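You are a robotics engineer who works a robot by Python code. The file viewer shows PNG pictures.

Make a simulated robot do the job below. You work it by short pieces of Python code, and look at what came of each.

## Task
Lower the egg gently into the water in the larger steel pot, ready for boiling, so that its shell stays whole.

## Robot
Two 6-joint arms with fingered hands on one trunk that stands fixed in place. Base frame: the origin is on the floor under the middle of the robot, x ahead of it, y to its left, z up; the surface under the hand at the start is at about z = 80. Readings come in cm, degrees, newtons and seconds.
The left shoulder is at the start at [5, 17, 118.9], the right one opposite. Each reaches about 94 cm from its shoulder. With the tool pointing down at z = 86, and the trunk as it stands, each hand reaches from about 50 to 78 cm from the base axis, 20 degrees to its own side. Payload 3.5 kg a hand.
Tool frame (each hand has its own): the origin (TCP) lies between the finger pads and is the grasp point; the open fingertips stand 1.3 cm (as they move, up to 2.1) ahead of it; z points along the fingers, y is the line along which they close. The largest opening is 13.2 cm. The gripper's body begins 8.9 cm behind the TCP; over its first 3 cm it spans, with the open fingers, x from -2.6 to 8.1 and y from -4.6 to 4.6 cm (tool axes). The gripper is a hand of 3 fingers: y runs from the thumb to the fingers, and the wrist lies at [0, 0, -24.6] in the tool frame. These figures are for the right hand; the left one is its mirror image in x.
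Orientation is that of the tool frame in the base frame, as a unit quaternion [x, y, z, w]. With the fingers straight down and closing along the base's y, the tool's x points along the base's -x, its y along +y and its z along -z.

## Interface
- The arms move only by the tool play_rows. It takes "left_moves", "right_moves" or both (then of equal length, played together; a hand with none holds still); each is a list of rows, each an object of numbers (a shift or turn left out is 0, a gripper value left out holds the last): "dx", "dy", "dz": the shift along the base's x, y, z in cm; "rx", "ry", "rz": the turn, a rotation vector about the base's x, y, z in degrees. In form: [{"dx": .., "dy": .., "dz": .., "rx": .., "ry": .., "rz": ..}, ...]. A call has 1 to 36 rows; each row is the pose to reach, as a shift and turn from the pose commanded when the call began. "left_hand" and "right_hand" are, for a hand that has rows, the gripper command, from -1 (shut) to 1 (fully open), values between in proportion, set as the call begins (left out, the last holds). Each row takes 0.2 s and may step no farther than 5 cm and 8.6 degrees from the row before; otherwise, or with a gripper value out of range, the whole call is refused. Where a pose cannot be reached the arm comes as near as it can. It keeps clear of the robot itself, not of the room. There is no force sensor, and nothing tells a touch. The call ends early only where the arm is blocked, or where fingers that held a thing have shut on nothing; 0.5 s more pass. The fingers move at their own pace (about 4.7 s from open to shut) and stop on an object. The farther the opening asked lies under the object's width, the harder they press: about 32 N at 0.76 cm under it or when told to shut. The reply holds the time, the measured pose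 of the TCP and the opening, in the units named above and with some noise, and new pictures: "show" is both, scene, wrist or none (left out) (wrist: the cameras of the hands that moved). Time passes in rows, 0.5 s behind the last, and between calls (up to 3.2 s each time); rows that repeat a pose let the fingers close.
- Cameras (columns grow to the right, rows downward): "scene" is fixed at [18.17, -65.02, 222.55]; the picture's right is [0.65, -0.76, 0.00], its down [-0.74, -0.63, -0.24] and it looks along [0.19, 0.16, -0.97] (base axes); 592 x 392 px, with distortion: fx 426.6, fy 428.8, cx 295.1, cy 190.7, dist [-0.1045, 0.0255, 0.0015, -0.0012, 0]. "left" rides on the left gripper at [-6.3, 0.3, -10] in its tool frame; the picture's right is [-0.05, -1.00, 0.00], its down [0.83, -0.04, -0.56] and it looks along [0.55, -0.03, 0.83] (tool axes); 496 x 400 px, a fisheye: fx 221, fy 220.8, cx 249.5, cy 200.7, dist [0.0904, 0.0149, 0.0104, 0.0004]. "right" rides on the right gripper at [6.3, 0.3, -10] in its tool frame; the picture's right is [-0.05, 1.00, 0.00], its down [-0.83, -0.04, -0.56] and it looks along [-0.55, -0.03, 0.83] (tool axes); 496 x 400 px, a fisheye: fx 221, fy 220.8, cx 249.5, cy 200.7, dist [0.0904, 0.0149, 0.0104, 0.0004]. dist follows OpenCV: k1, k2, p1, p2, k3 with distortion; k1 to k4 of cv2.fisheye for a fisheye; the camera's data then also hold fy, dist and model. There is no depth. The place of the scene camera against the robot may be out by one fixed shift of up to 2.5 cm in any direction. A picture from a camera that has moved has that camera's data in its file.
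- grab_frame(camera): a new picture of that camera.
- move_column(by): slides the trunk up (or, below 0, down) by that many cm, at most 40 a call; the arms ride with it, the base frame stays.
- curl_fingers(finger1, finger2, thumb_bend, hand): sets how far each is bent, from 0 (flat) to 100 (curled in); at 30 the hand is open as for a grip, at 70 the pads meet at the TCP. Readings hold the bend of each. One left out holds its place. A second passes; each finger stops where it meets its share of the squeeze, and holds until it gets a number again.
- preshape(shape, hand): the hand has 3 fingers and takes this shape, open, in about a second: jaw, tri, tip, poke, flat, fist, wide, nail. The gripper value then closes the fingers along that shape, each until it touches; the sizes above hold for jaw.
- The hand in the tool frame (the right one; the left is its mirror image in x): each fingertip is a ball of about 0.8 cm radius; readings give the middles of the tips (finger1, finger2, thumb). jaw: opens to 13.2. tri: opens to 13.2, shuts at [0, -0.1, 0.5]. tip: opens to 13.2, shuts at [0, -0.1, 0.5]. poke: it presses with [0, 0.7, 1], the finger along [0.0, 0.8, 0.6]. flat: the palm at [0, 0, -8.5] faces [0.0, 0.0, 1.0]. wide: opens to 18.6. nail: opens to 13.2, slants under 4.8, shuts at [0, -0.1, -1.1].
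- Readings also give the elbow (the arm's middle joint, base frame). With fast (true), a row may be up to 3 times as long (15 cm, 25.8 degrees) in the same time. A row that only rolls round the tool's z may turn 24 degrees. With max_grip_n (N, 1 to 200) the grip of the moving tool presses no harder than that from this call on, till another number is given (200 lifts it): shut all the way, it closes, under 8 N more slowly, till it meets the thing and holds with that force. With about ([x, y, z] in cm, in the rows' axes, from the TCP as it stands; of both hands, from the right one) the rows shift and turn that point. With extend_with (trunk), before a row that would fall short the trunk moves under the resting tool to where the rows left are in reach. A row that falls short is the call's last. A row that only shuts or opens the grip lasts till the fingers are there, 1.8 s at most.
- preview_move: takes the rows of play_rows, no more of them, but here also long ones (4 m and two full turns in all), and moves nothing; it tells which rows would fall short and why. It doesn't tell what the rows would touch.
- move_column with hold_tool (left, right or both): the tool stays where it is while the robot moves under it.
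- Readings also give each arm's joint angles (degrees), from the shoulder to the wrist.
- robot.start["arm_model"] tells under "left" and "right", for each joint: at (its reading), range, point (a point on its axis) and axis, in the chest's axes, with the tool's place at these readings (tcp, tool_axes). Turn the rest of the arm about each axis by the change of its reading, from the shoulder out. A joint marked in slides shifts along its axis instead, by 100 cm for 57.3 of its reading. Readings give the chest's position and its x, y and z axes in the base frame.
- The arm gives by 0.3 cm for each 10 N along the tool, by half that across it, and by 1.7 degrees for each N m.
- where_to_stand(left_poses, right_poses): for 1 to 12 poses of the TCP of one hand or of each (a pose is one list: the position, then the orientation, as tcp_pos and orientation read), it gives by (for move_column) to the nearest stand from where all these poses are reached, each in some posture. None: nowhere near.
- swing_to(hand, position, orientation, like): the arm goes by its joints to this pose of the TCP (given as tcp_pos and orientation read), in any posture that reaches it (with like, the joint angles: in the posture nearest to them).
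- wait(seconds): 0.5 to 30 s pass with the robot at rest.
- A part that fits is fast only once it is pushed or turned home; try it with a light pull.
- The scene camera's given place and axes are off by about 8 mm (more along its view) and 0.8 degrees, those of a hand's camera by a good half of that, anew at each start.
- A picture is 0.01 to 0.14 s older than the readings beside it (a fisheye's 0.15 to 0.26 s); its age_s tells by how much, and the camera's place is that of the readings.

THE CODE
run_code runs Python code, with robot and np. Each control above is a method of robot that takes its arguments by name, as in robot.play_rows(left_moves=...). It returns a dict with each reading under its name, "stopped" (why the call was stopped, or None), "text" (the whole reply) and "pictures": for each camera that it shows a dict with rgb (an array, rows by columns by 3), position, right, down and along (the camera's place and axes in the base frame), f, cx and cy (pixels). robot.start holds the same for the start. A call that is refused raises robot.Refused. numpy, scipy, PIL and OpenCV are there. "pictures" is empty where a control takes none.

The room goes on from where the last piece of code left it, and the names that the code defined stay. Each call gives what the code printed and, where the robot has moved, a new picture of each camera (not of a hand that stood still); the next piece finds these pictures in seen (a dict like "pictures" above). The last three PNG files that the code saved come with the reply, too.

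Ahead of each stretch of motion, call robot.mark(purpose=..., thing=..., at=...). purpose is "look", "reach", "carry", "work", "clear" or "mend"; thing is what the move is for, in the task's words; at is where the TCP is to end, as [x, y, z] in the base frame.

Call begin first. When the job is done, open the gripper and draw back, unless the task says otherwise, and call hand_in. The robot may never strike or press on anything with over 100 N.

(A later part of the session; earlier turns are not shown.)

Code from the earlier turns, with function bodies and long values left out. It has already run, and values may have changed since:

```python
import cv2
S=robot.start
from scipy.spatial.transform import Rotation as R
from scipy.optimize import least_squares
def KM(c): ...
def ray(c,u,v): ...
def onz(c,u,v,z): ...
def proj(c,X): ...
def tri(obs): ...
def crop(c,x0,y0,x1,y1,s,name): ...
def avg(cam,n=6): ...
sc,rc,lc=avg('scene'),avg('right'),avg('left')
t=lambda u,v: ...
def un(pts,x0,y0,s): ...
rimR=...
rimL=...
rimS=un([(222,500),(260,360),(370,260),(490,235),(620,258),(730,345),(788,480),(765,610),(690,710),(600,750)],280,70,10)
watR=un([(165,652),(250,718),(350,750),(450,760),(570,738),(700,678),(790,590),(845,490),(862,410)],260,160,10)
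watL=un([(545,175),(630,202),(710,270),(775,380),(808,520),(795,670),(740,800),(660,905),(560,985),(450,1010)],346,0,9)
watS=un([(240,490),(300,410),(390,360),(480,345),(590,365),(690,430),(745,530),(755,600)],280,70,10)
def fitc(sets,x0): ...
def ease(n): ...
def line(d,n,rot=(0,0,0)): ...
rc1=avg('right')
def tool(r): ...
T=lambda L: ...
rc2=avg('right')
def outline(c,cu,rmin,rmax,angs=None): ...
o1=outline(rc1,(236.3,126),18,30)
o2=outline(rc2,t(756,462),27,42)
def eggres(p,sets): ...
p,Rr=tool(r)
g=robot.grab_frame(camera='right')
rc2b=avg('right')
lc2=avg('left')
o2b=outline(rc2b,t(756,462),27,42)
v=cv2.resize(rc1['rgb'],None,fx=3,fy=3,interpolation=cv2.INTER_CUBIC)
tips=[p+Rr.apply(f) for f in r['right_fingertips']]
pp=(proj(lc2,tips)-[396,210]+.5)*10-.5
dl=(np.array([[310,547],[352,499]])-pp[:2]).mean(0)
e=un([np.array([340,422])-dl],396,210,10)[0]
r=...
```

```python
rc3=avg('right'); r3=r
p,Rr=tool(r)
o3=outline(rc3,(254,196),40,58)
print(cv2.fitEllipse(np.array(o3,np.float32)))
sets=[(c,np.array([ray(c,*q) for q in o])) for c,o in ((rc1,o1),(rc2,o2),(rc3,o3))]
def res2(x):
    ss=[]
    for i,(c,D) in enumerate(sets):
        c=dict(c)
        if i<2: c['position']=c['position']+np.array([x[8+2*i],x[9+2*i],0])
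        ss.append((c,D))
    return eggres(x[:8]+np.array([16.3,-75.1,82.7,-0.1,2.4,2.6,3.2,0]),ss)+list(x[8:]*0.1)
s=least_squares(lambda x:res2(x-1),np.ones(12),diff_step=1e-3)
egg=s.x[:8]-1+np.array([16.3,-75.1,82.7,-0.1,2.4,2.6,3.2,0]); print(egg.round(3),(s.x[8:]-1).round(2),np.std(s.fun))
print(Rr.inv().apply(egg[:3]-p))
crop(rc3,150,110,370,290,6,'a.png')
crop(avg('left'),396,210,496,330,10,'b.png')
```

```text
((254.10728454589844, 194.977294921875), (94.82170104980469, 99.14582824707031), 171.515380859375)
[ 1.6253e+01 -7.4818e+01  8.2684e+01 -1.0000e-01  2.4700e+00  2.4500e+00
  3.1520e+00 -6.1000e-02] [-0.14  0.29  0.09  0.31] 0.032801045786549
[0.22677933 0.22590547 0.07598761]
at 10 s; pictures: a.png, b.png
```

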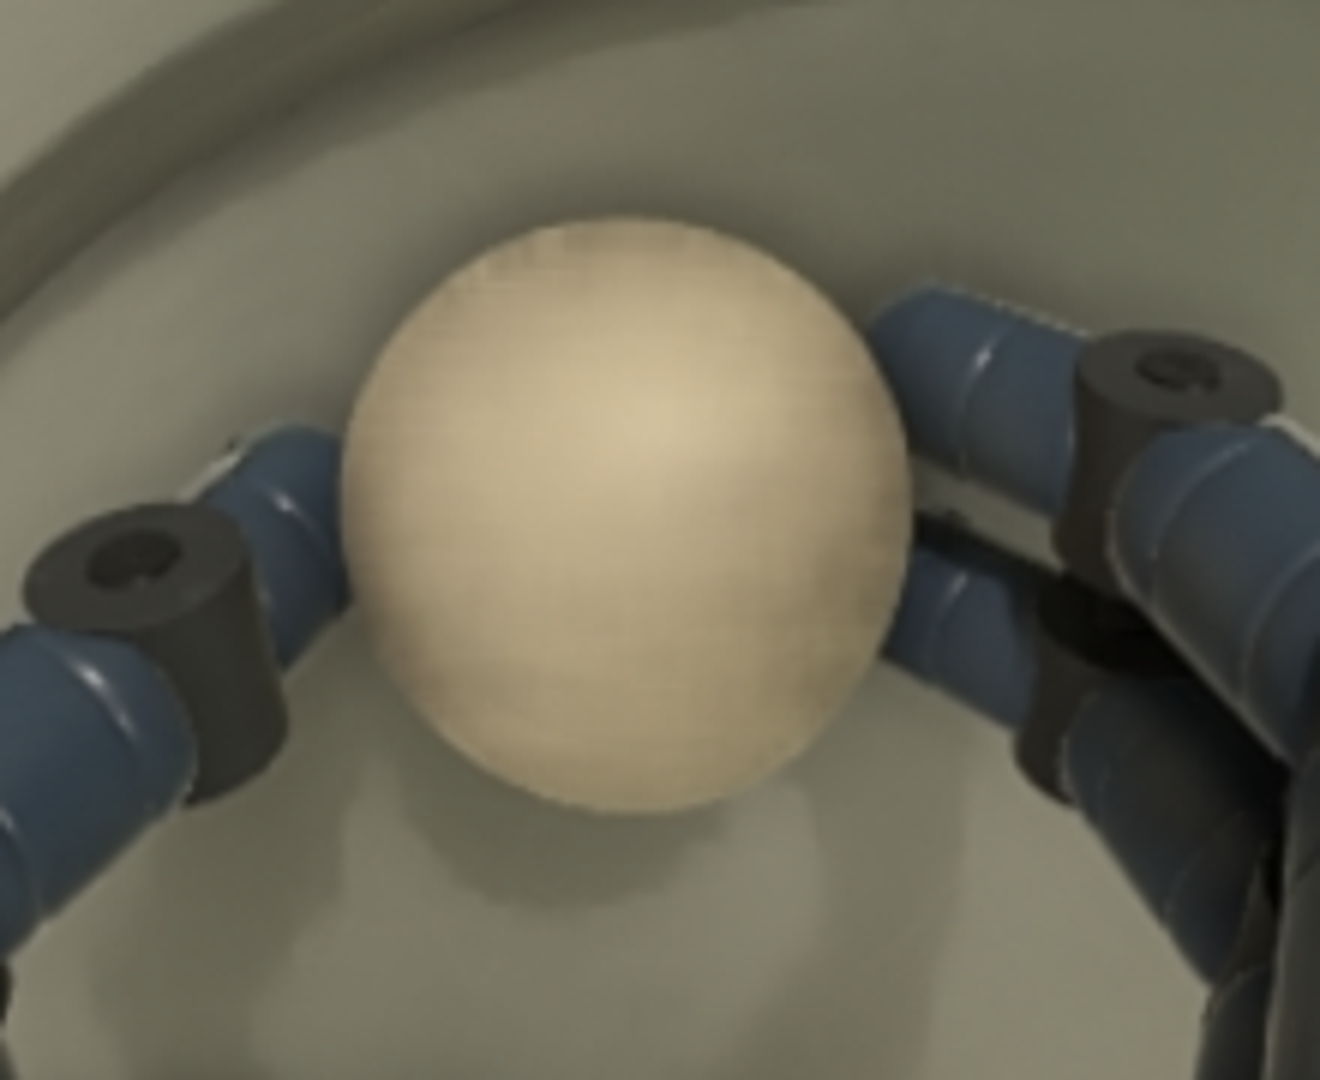

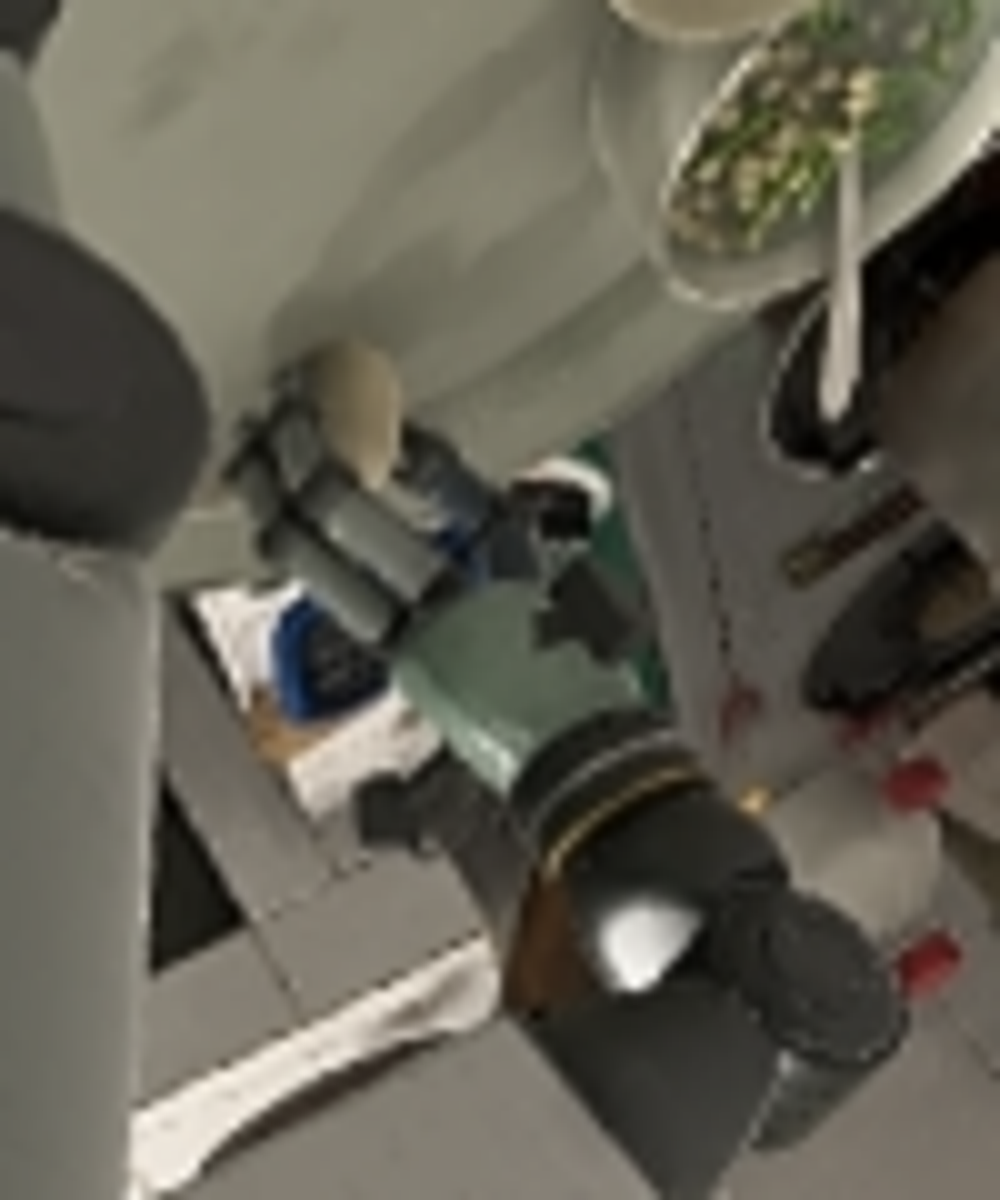

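```python
def bez(P,n):
    P=np.array(P,float); u=np.linspace(0,1,400)[:,None]
    B=(1-u)**3*P[0]+3*u*(1-u)**2*P[1]+3*u**2*(1-u)*P[2]+u**3*P[3]
    L=np.r_[0,np.cumsum(np.linalg.norm(np.diff(B,axis=0),axis=1))]
    return np.array([[np.interp(s*L[-1],L,B[:,k]) for k in range(3)] for s in ease(n)])
def torows(Pts,rz=0):
    e=ease(len(Pts)); return [dict(dx=float(a),dy=float(b),dz=float(c),rz=float(rz*s)) for (a,b,c),s in zip(Pts,e)]
goal=np.array([69.6,-37.0,98.])
d=goal-(p+[0,0,3])
path=bez([[0,0,0],[2,1.5,11],d*[0.5,0.5,1]+[0,0,1.5],d],24)
pv=robot.preview_move(right_moves=torows(path+[0,0,3],20)+[dict(dx=d[0]+0.5,dy=d[1],dz=0,rz=20)]); print(pv['text'])
if 'every row is in reach' in pv['text']:
    robot.mark(purpose="carry",thing="egg",at=[69.6,-37.0,83.0])
    r=robot.play_rows(right_moves=line([0,0,3],4),show='wrist')
    el=cv2.fitEllipse(np.array(outline(r['pictures']['right'],(254,196),40,58),np.float32)); print(el,r['right_opening'],r['stopped'])
    if r['stopped'] is None and abs(el[0][1]-195)<3 and r['right_opening']>3.9:
        r=robot.play_rows(right_moves=torows(path,20))
        print(r['text'])
```

```text
every row is in reach
right fingertips at the last pose, as now bent (base frame): [[68.2, -34.5, 82.2], [70.5, -34.0, 82.2], [70.7, -40.0, 82.3]]
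((254.04783630371094, 196.2191619873047), (96.52742767333984, 99.18547821044922), 15.27826976776123) 4.23 None
clock: 16.8
left_tcp_pos: [58.73, -7.68, 117.29]
left_orientation: [0.001, 1.0, 0.002, 0.0]
left_opening: 13.19
left_shape: jaw
left_bend: [30.0, 30.0, 30.0]
left_fingertips: [[-1.18, 7.45, 0.54], [1.19, 7.46, 0.48], [-0.04, -7.47, 0.35]]
left_joint angles: [-24.7, 111.4, 0.0, 12.3, 0.0, -111.4, 114.7]
left_elbow: [50.19, -3.74, 138.57]
right_tcp_pos: [69.49, -37.09, 97.78]
right_orientation: [-0.113, 0.994, -0.002, 0.002]
right_opening: 4.23
right_shape: jaw
right_bend: [57.0, 58.0, 57.0]
right_fingertips: [[1.1, 2.87, 0.46], [-1.23, 2.96, 0.5], [-0.02, -2.86, 0.39]]
right_joint angles: [17.3, 93.2, 0.0, 14.6, 0.0, -92.9, -120.3]
right_elbow: [59.77, -34.3, 122.13]
right joints allow a turn about the tool's z of: [290.0, -50.0]
trunk travel left (down, up): [-67.4, 3.6]
chest position: [-0.04, -0.06, 118.8]
chest axes: [[1.0, 0.0, -0.0004], [0.0, 1.0, 0.0005], [0.0004, -0.0005, 1.0]]
at 17 s; pictures: scene, right
```

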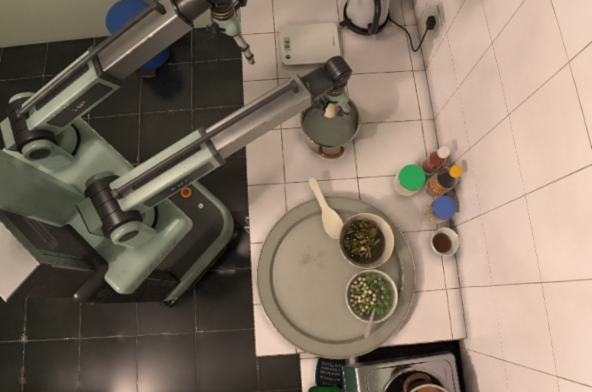

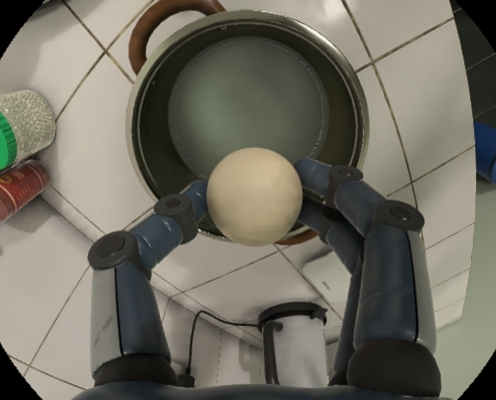

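```python
rc4=avg('right'); lc4=avg('left'); r4=r
crop(rc4,0,0,496,400,3,'a.png'); crop(rc4,110,0,390,260,5,'b.png'); crop(lc4,0,0,496,400,3,'c.png')
```

```text
at 17 s; pictures: a.png, b.png, c.png
```

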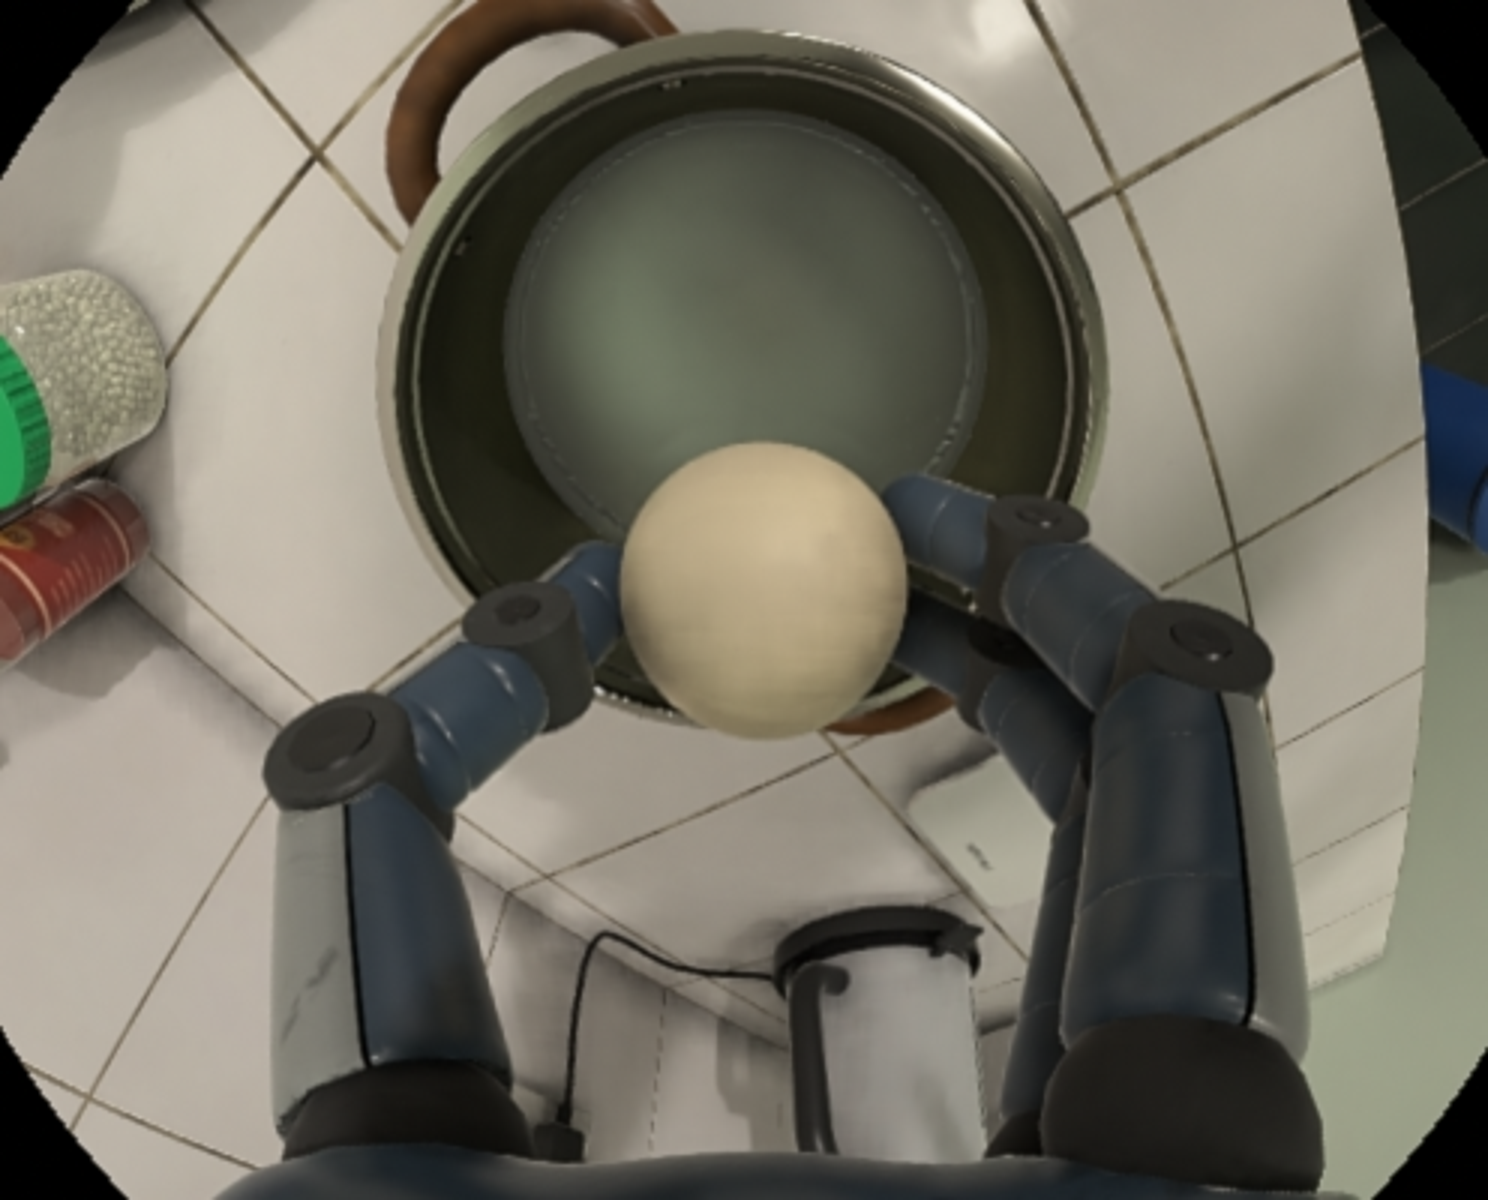

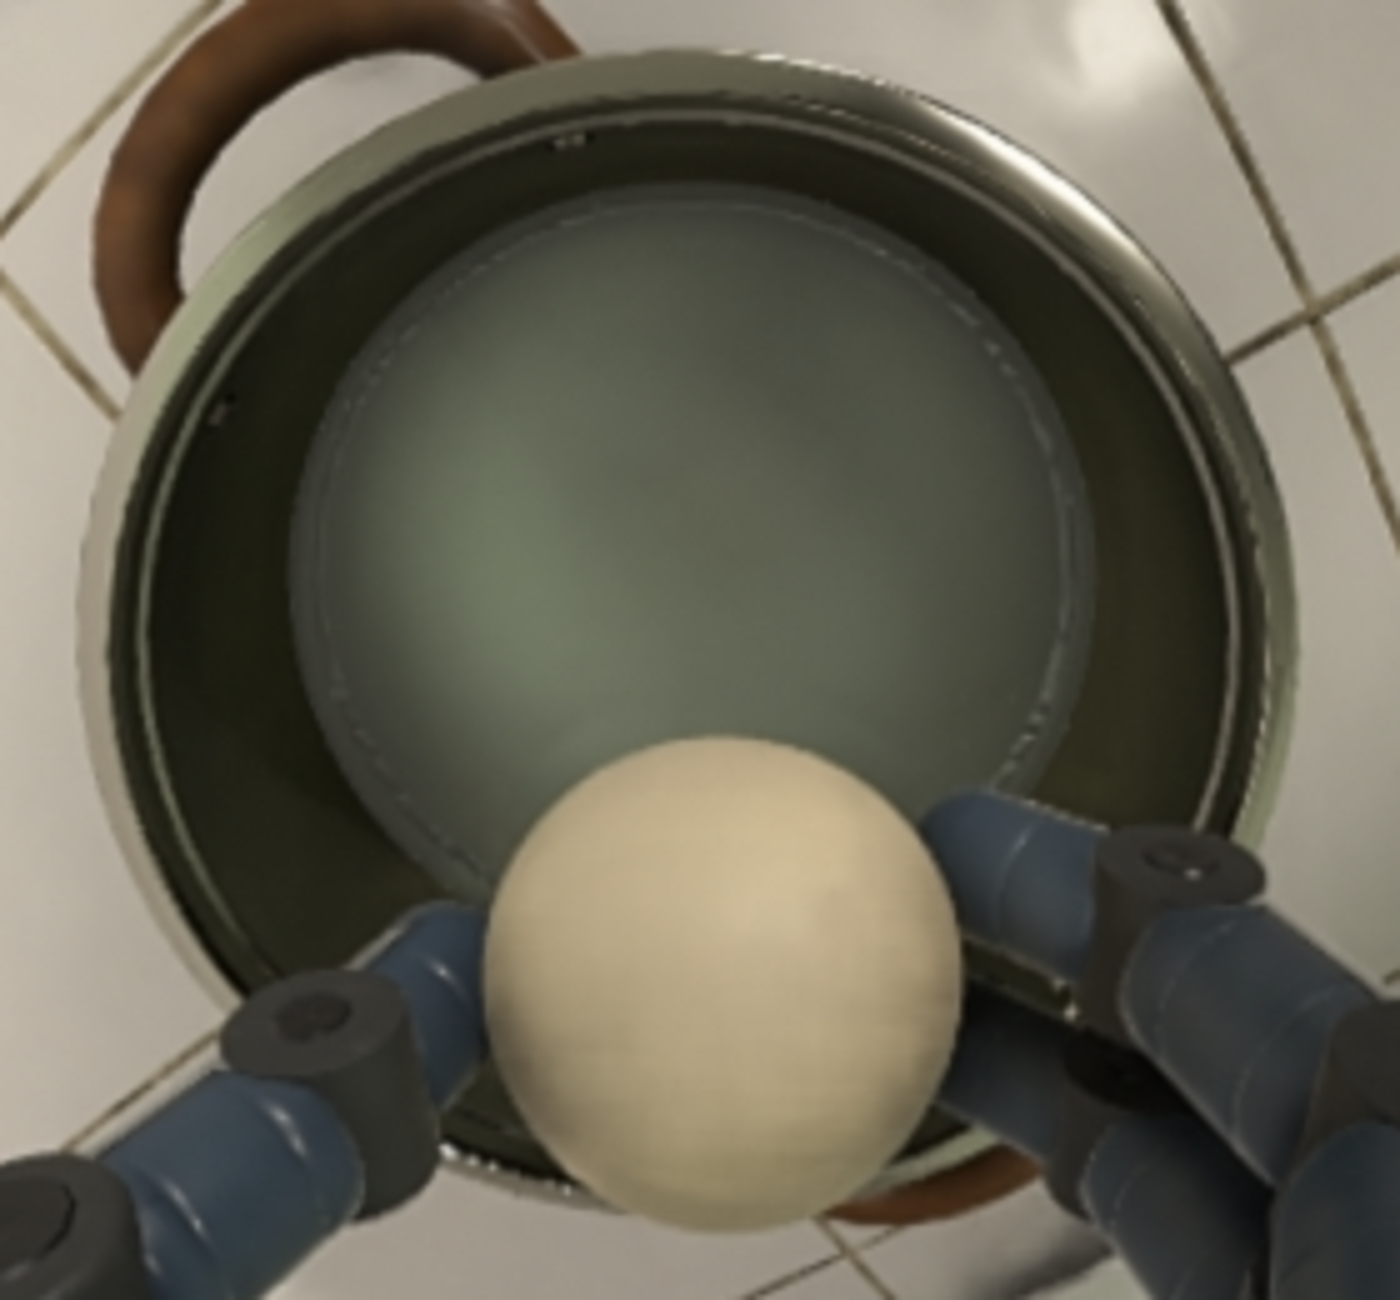

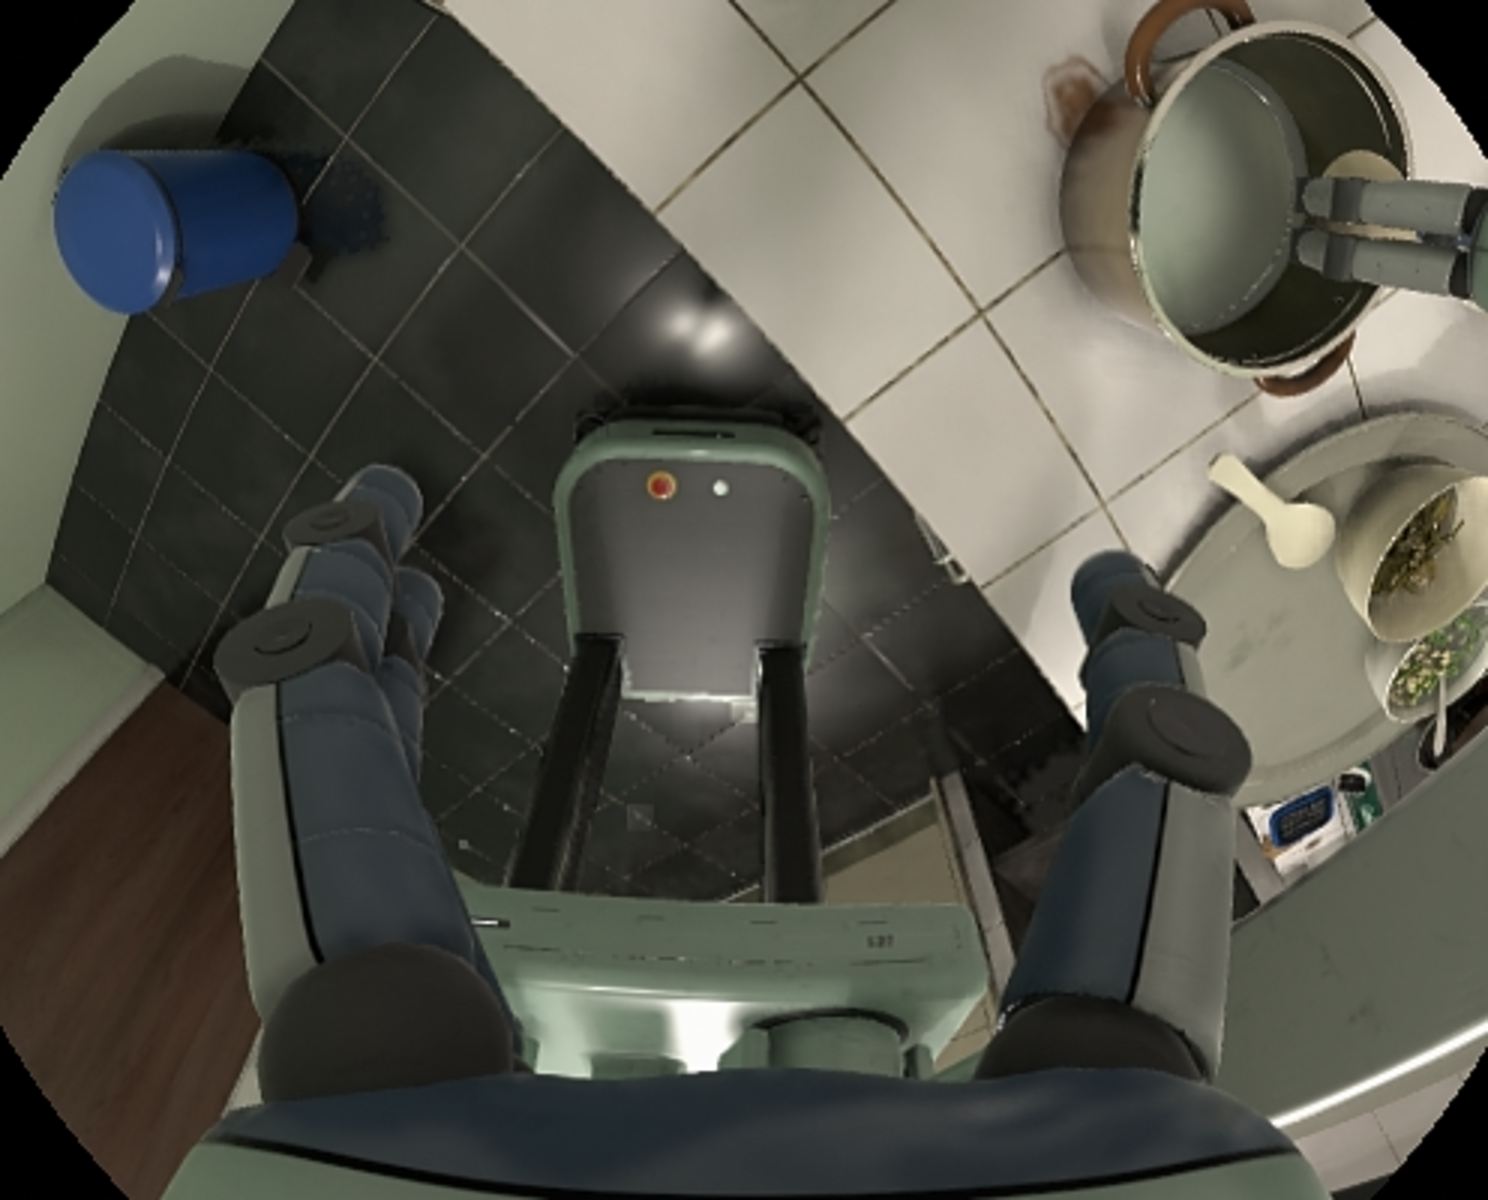

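```python
rim4=un([(108,650),(125,500),(200,345),(330,208),(500,118),(680,92),(850,112),(1010,188),(1150,325),(1240,490),(1268,650),(1240,820),(135,810),(200,945),(450,1150),(930,1155)],110,0,5)
wat4=un([(289,570),(305,450),(365,335),(460,250),(570,198),(690,181),(820,200),(940,262),(1030,360),(1085,480),(1096,600),(1070,720),(1030,790),(305,690),(360,810),(440,890)],110,0,5)
fl4=un([(320,560),(350,400),(420,300),(490,245),(590,208),(700,200),(820,222),(930,282),(1000,355),(1050,470),(1068,580),(1040,720),(1005,775),(337,690),(400,810),(470,870)],110,0,5)
flR=un([(365,711),(460,716),(610,672),(715,615),(770,550),(815,480)],260,160,10)
flL=un([(555,208),(630,248),(680,297),(725,380),(752,460),(761,525),(753,640),(715,765),(650,865),(590,917),(475,975)],346,0,9)
cams={'r0':(rc,'r'),'r1':(rc1,'r'),'r4':(rc4,'r'),'l':(lc,'l'),'s':(sc,'s')}
tiles=[{'l':(980,314),'r0':(1091,492),'s':(844,387),'r4':(1118,190)},
{'l':(1102,503),'r0':(934,305),'s':(855,545)},
{'r0':(694,547),'r4':(316,154),'s':(1073,534)},
{'l':(800,80),'r4':(1236,549),'s':(833,236)},
{'r4':(840,750),'s':(1035,223)},
{'r0':(687,807),'s':(1265,360)},{'r4':(545,876),'s':(1238,211)}]
def adj(c,e,dp=np.zeros(3)):
    c=dict(c); M=np.stack([c['right'],c['down'],c['along']],1)
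    c['position']=c['position']+M@e[:3]+dp; M=M@R.from_rotvec(np.radians(e[3:6])).as_matrix()
    c['right'],c['down'],c['along']=M.T; c['f']=c['f']*(1+e[6]/100); c['fy']=c['fy']*(1+e[6]/100); return c
circ=[{'r0':rimR,'l':rimL,'s':rimS,'r4':rim4},{'r0':watR,'l':watL,'s':watS,'r4':wat4},{'r0':flR,'l':flL,'r4':fl4}]
def unpack(x):
    E={'r':x[0:7],'l':x[7:14],'s':x[14:21]}
    return {k:adj(c,E[m]) for k,(c,m) in cams.items()}
def resb(x):
    C=unpack(x); h=x[21]; out=[]
    out+=list(x[0:7]/[.25,.25,.25,.4,.4,.4,.3])+list(x[7:14]/[.3,.3,.3,.4,.4,.4,.3])+list(x[14:21]/[1.5,1.5,2,.6,.6,.6,.3])
    for i,tl in enumerate(tiles):
        X=np.r_[x[32+2*i:34+2*i],h]
        for k,uv in tl.items(): out+=list((proj(C[k],X)[0]-t(*uv))/0.5)
    for i,cc in enumerate(circ):
        z,rad=x[24+2*i:26+2*i]
        for k,pts in cc.items():
            for q in pts:
                X=onz(C[k],*q,z)[:2]-x[22:24]; a=np.arctan2(X[1],X[0])
                out.append((np.hypot(*X)-rad*(1+x[30]*np.cos(2*a)+x[31]*np.sin(2*a)))/(0.25 if k=='s' else 0.12))
    return np.array(out)
x0=np.r_[np.zeros(21),80,69.2,-36.8,91.8,9.3,83,9,81,8.8,0,0,np.concatenate([onz(sc,*t(*tl['s']),80)[:2] for tl in tiles])]
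sb=least_squares(lambda y:resb(y-10),x0+10,diff_step=1e-5,loss='soft_l1'); x=sb.x-10
sd=np.sqrt(np.diag(np.linalg.inv(sb.jac.T@sb.jac)))
print(x[:21].reshape(3,7).round(2)); print(x[21:32].round(3)); print(sd[21:32].round(2)); print(np.std(sb.fun))
print(cv2.fitEllipse(np.array(outline(rc4,(254,196),43,53),np.float32)))
```

```text
[[ 0.11 -0.15  0.05  0.28 -0.6  -0.13  0.14]
 [ 0.24 -0.12 -0.57  0.01 -0.03  0.18 -0.04]
 [ 1.26 -1.58  0.32 -0.93 -0.18  0.05  0.05]]
[ 8.0133e+01  6.9316e+01 -3.7646e+01  9.1409e+01  9.3960e+00  8.2652e+01
  9.3880e+00  8.1212e+01  9.1840e+00  1.0000e-03  2.0000e-03]
[0.3  0.27 0.26 0.27 0.04 0.32 0.08 0.34 0.09 0.   0.  ]
0.6886884840441436
((254.12557983398438, 194.74734497070312), (95.01325988769531, 97.21636199951172), 98.79844665527344)
at 17 s; pictures: none, as the robot has not moved
```

```python
p,Rr=tool(r)
st=np.cumsum([0.3,0.7,1.1,1.4,1.5,1.5,1.5,1.4,1.2,1.0,0.8,0.6,0.5,0.4,0.3,0.25,0.2,0.15]); st/=st[-1]
goal=np.array([69.7,-37.55,83.0]); d=goal-p
rows=[dict(dx=float(d[0]*min(1,2*s)),dy=float(d[1]*min(1,2*s)),dz=float(d[2]*s)) for s in st]
robot.mark(purpose="carry",thing="egg",at=goal.tolist())
r=robot.play_rows(right_moves=rows)
print(r['text'])
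rc5=avg('right')
for c in (rc4,rc5): print(cv2.fitEllipse(np.array(outline(c,(254,196),43,54,angs=list(range(190,350,6))+list(range(10,60,6))+list(range(120,170,6))),np.float32)))
crop(rc5,0,0,496,400,3,'a.png'); crop(avg('left'),346,0,496,140,8,'b.png')
```

```text
clock: 20.7
left_tcp_pos: [58.73, -7.68, 117.29]
left_orientation: [0.001, 1.0, 0.002, 0.0]
left_opening: 13.19
left_shape: jaw
left_bend: [30.0, 30.0, 30.0]
left_fingertips: [[-1.18, 7.45, 0.54], [1.19, 7.46, 0.48], [-0.04, -7.47, 0.35]]
left_joint angles: [-24.7, 111.4, 0.0, 12.3, 0.0, -111.4, 114.7]
left_elbow: [50.19, -3.74, 138.57]
right_tcp_pos: [69.63, -37.51, 83.22]
right_orientation: [-0.113, 0.994, -0.002, 0.002]
right_opening: 4.23
right_shape: jaw
right_bend: [57.0, 58.0, 57.0]
right_fingertips: [[1.1, 2.87, 0.46], [-1.23, 2.96, 0.5], [-0.02, -2.86, 0.39]]
right_joint angles: [17.6, 80.8, 0.0, 15.3, 0.0, -80.6, -120.6]
right_elbow: [60.09, -34.3, 109.85]
right joints allow a turn about the tool's z of: [290.0, -50.0]
trunk travel left (down, up): [-67.4, 3.6]
chest position: [-0.04, -0.07, 118.8]
chest axes: [[1.0, 0.0, -0.0004], [0.0, 1.0, 0.0005], [0.0004, -0.0005, 1.0]]
((254.02880859375, 196.0050048828125), (96.31250762939453, 98.46929931640625), 179.18150329589844)
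((254.66744995117188, 197.1780548095703), (91.94196319580078, 95.8616714477539), 67.24578857421875)
at 21 s; pictures: scene, right, a.png, b.png
```

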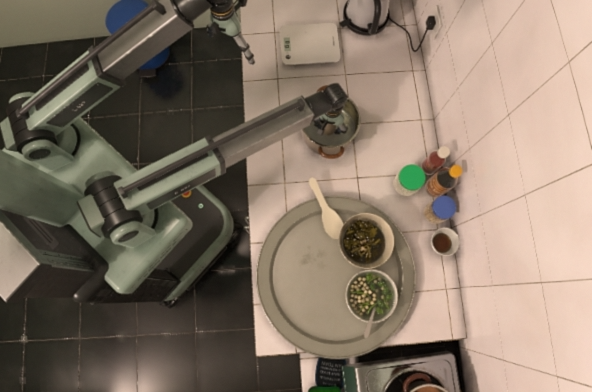

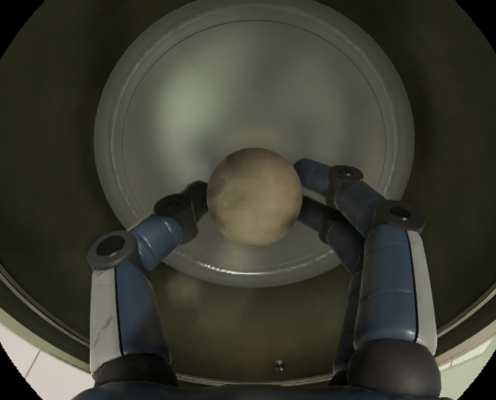

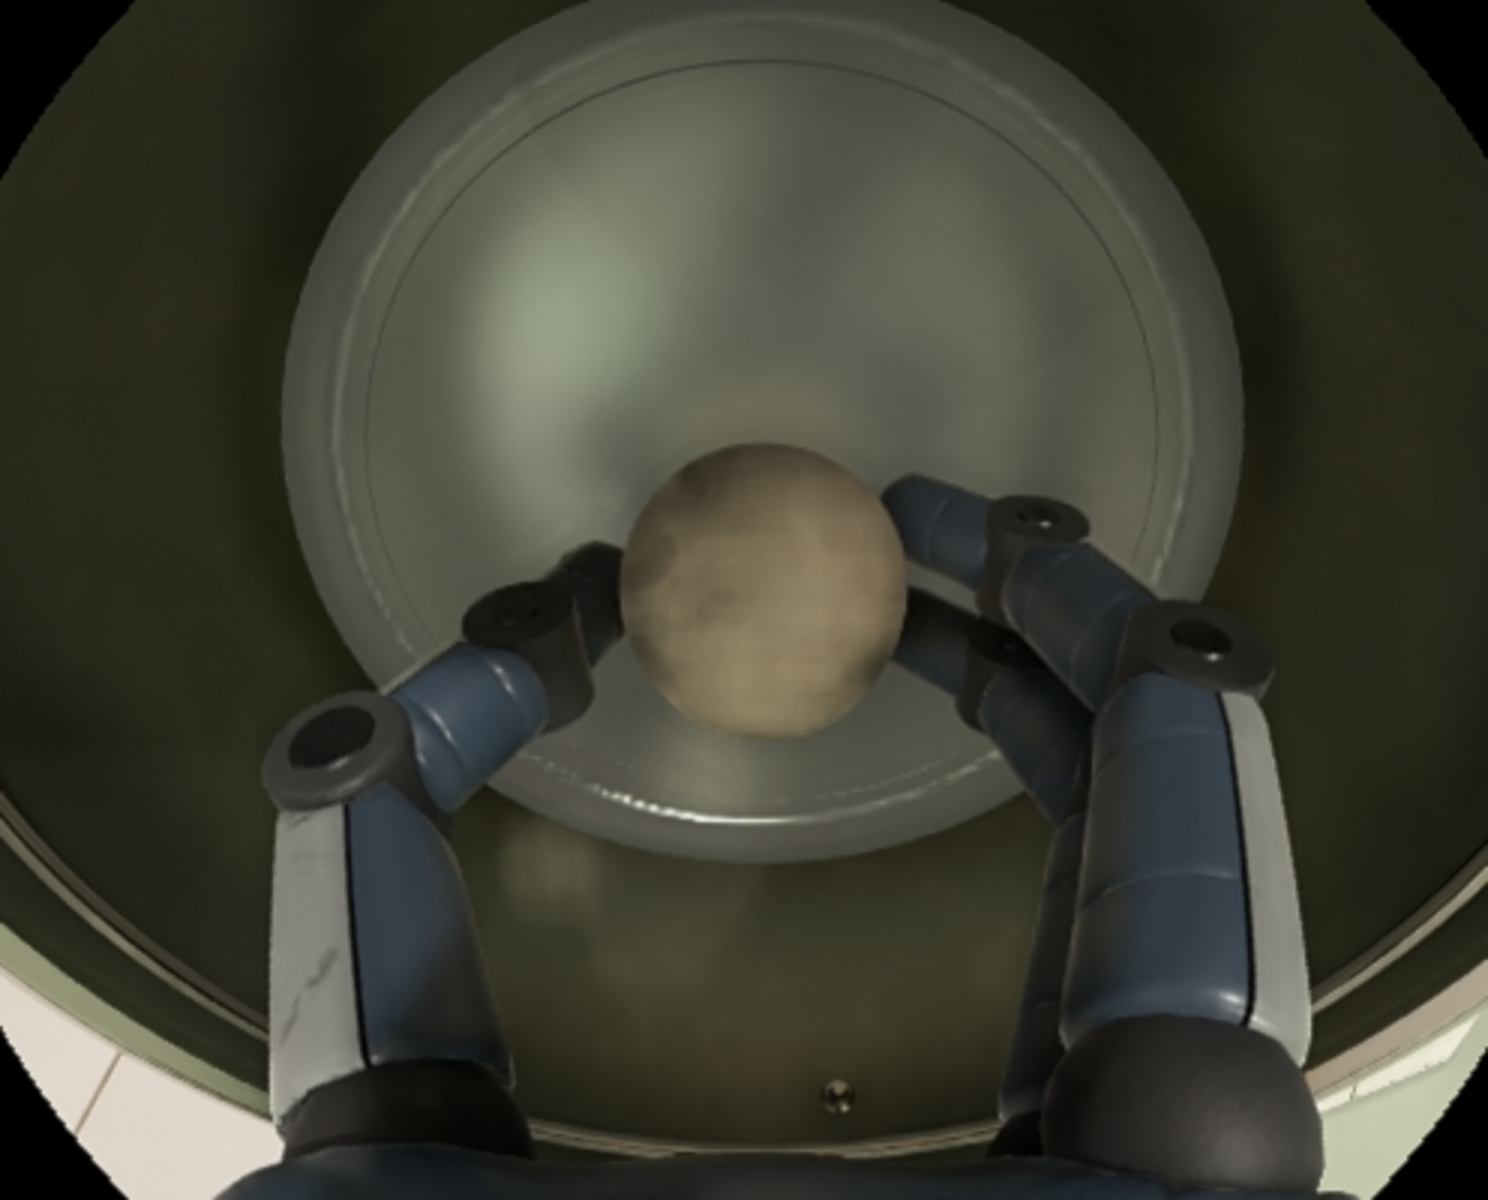

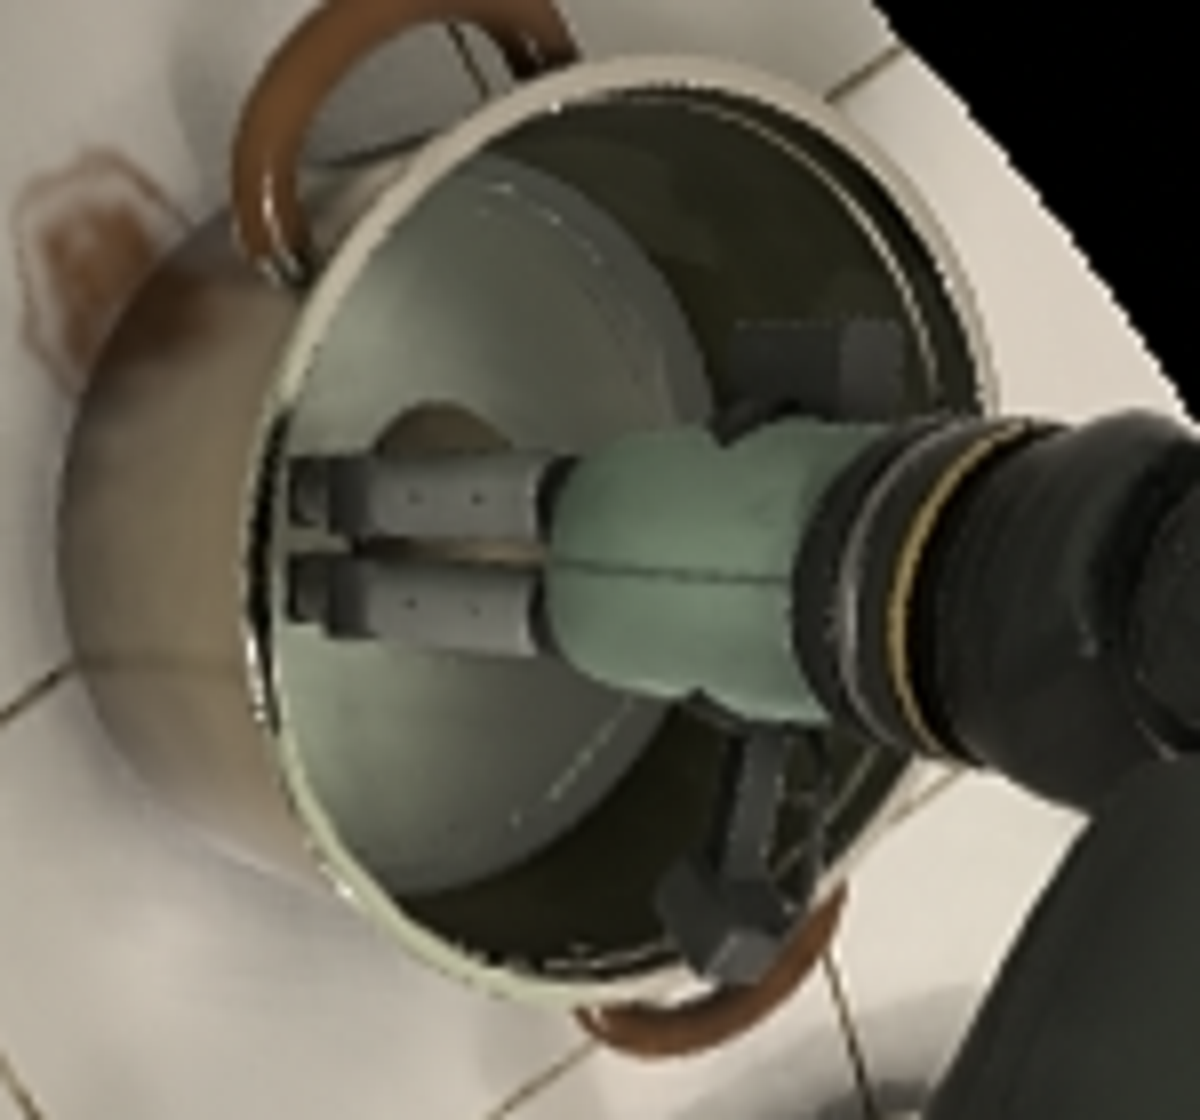

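```python
wat5=T([(281,430),(297,305),(350,185),(440,80),(540,18),(1000,22),(1090,88),(1175,190),(1227,310),(1244,430),(1230,545),(1205,600),(300,565),(360,670),(520,805),(620,843),(760,863),(900,843),(1000,804)])
fl5=T([(336,430),(345,340),(400,215),(450,152),(520,97),(900,38),(1010,92),(1090,158),(1160,275),(1190,420),(1180,515),(1160,580),(350,535),(400,635),(540,762),(620,797),(700,817),(770,821),(850,812),(930,785),(990,755)])
ed5=T([(367,430),(380,330),(435,220),(520,135),(640,77),(760,61),(880,76),(990,127),(1085,215),(1140,325),(1158,430),(1150,505),(380,545),(840,793),(900,775)])
E=x[0:7]
c4=adj(rc4,E); c5=adj(rc5,E)
for a,b in ((rc4,rc5),(c4,c5)):
    print('water',fitc([(a,wat4),(b,wat5)],[69,-37,82,9]),'fillet',fitc([(a,fl4),(b,fl5)],[69,-37,82,9]))
def fz(c,pts,z):
    Q=np.array([onz(c,*q,z)[:2] for q in pts]); s=least_squares(lambda p:np.hypot(*(Q-p[:2]).T)-p[2],[69,-37,9]); return s.x.round(2),np.std(s.fun).round(3)
for z in (82.4,82.6,82.8): print('w',z,fz(c5,wat5,z))
for z in (80.8,81.1,81.4): print('f',z,fz(c5,fl5,z))
for z in (80,80.3,80.6,80.9): print('e',z,fz(c5,ed5,z))
print(c5['position'],rc5['position'],rc4['position'],rc3['position'])
# FK heights
def fk(r):
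    m=S['arm_model']['right']; X=np.array(m['tcp'],float); dq=np.array(r['right_joint angles'])-m['at']
    for i in range(6,-1,-1):
        a=np.array(m['axis'][i]);pt=np.array(m['point'][i])
        X=X+a*dq[i]*100/57.3 if m['slides'][i] else pt+R.from_rotvec(a*np.radians(dq[i])).apply(X-pt)
    return np.array(r['chest position'])+X@np.array(r['chest axes'])
for q in (r3,r4,r): print(fk(q).round(2),q['right_tcp_pos'])
a=np.concatenate([rc4['rgb'][140:255,185:325],np.clip(rc5['rgb'][140:255,185:325]*1.6,0,255).astype(np.uint8)],1); crop(a,0,0,280,115,6,'a.png')
```

```text
water (array([ 69.52, -37.39,  82.73,   9.42]), np.float64(0.06)) fillet (array([ 69.63, -37.34,  81.24,   9.23]), np.float64(0.12))
water (array([ 69.37, -37.57,  82.54,   9.42]), np.float64(0.09)) fillet (array([ 69.47, -37.53,  81.05,   9.23]), np.float64(0.15))
w 82.4 (array([ 69.46, -37.46,   9.54]), np.float64(0.067))
w 82.6 (array([ 69.34, -37.48,   9.36]), np.float64(0.066))
w 82.8 (array([ 69.23, -37.5 ,   9.18]), np.float64(0.065))
f 80.8 (array([ 69.67, -37.36,   9.38]), np.float64(0.063))
f 81.1 (array([ 69.52, -37.39,   9.15]), np.float64(0.061))
f 81.4 (array([ 69.36, -37.42,   8.93]), np.float64(0.06))
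e 80 (array([ 69.93, -37.37,   9.16]), np.float64(0.037))
e 80.3 (array([ 69.78, -37.4 ,   8.95]), np.float64(0.036))
e 80.6 (array([ 69.63, -37.42,   8.74]), np.float64(0.035))
e 80.9 (array([ 69.48, -37.45,   8.53]), np.float64(0.034))
[ 63.31885109 -38.59162747  93.10219898] [ 63.43 -38.68  93.23] [ 63.16 -38.34 107.83] [ 10.15 -73.97  92.7 ]
[ 16.27 -75.    82.85] [16.45, -75.07, 82.76]
[ 69.4  -37.06  97.99] [69.49, -37.09, 97.78]
[ 69.67 -37.53  83.24] [69.63, -37.51, 83.22]
at 21 s; pictures: a.png
```

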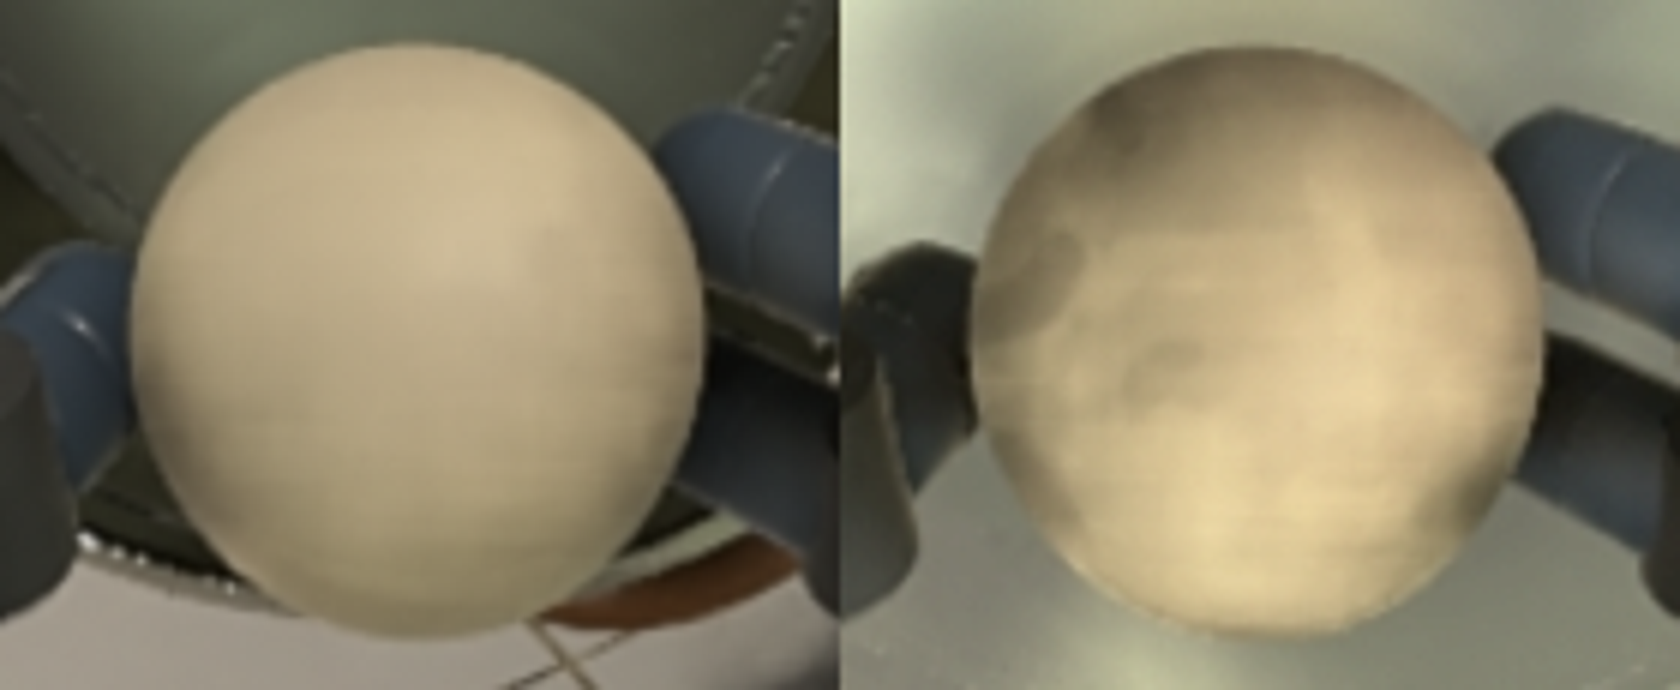

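```python
r5=r
robot.mark(purpose="carry",thing="egg",at=[69.65,-37.5,82.9])
r=robot.play_rows(right_moves=[dict(dz=-0.11*k) for k in (1,2,3)])
for k in ('stopped','right_tcp_pos','right_opening','right_fingertips','right_joint angles'): print(k,r[k])
print(fk(r))
rc6=avg('right')
a=np.concatenate([rc5['rgb'][140:255,185:325],rc6['rgb'][140:255,185:325]],1); crop(np.clip(a*1.6,0,255).astype(np.uint8),0,0,280,115,6,'a.png')
df=np.clip(128+4*(rc6['rgb'].astype(float)-rc5['rgb']),0,255).astype(np.uint8); crop(df,0,0,496,400,3,'b.png')
```

```text
stopped None
right_tcp_pos [69.77, -37.62, 82.87]
right_opening 4.23
right_fingertips [[1.1, 2.87, 0.46], [-1.23, 2.96, 0.5], [-0.02, -2.86, 0.39]]
right_joint angles [17.6, 80.6, 0.0, 15.3, 0.0, -80.3, -120.6]
[ 69.67254615 -37.52543681  83.00416668]
at 22 s; pictures: scene, a.png, b.png
```

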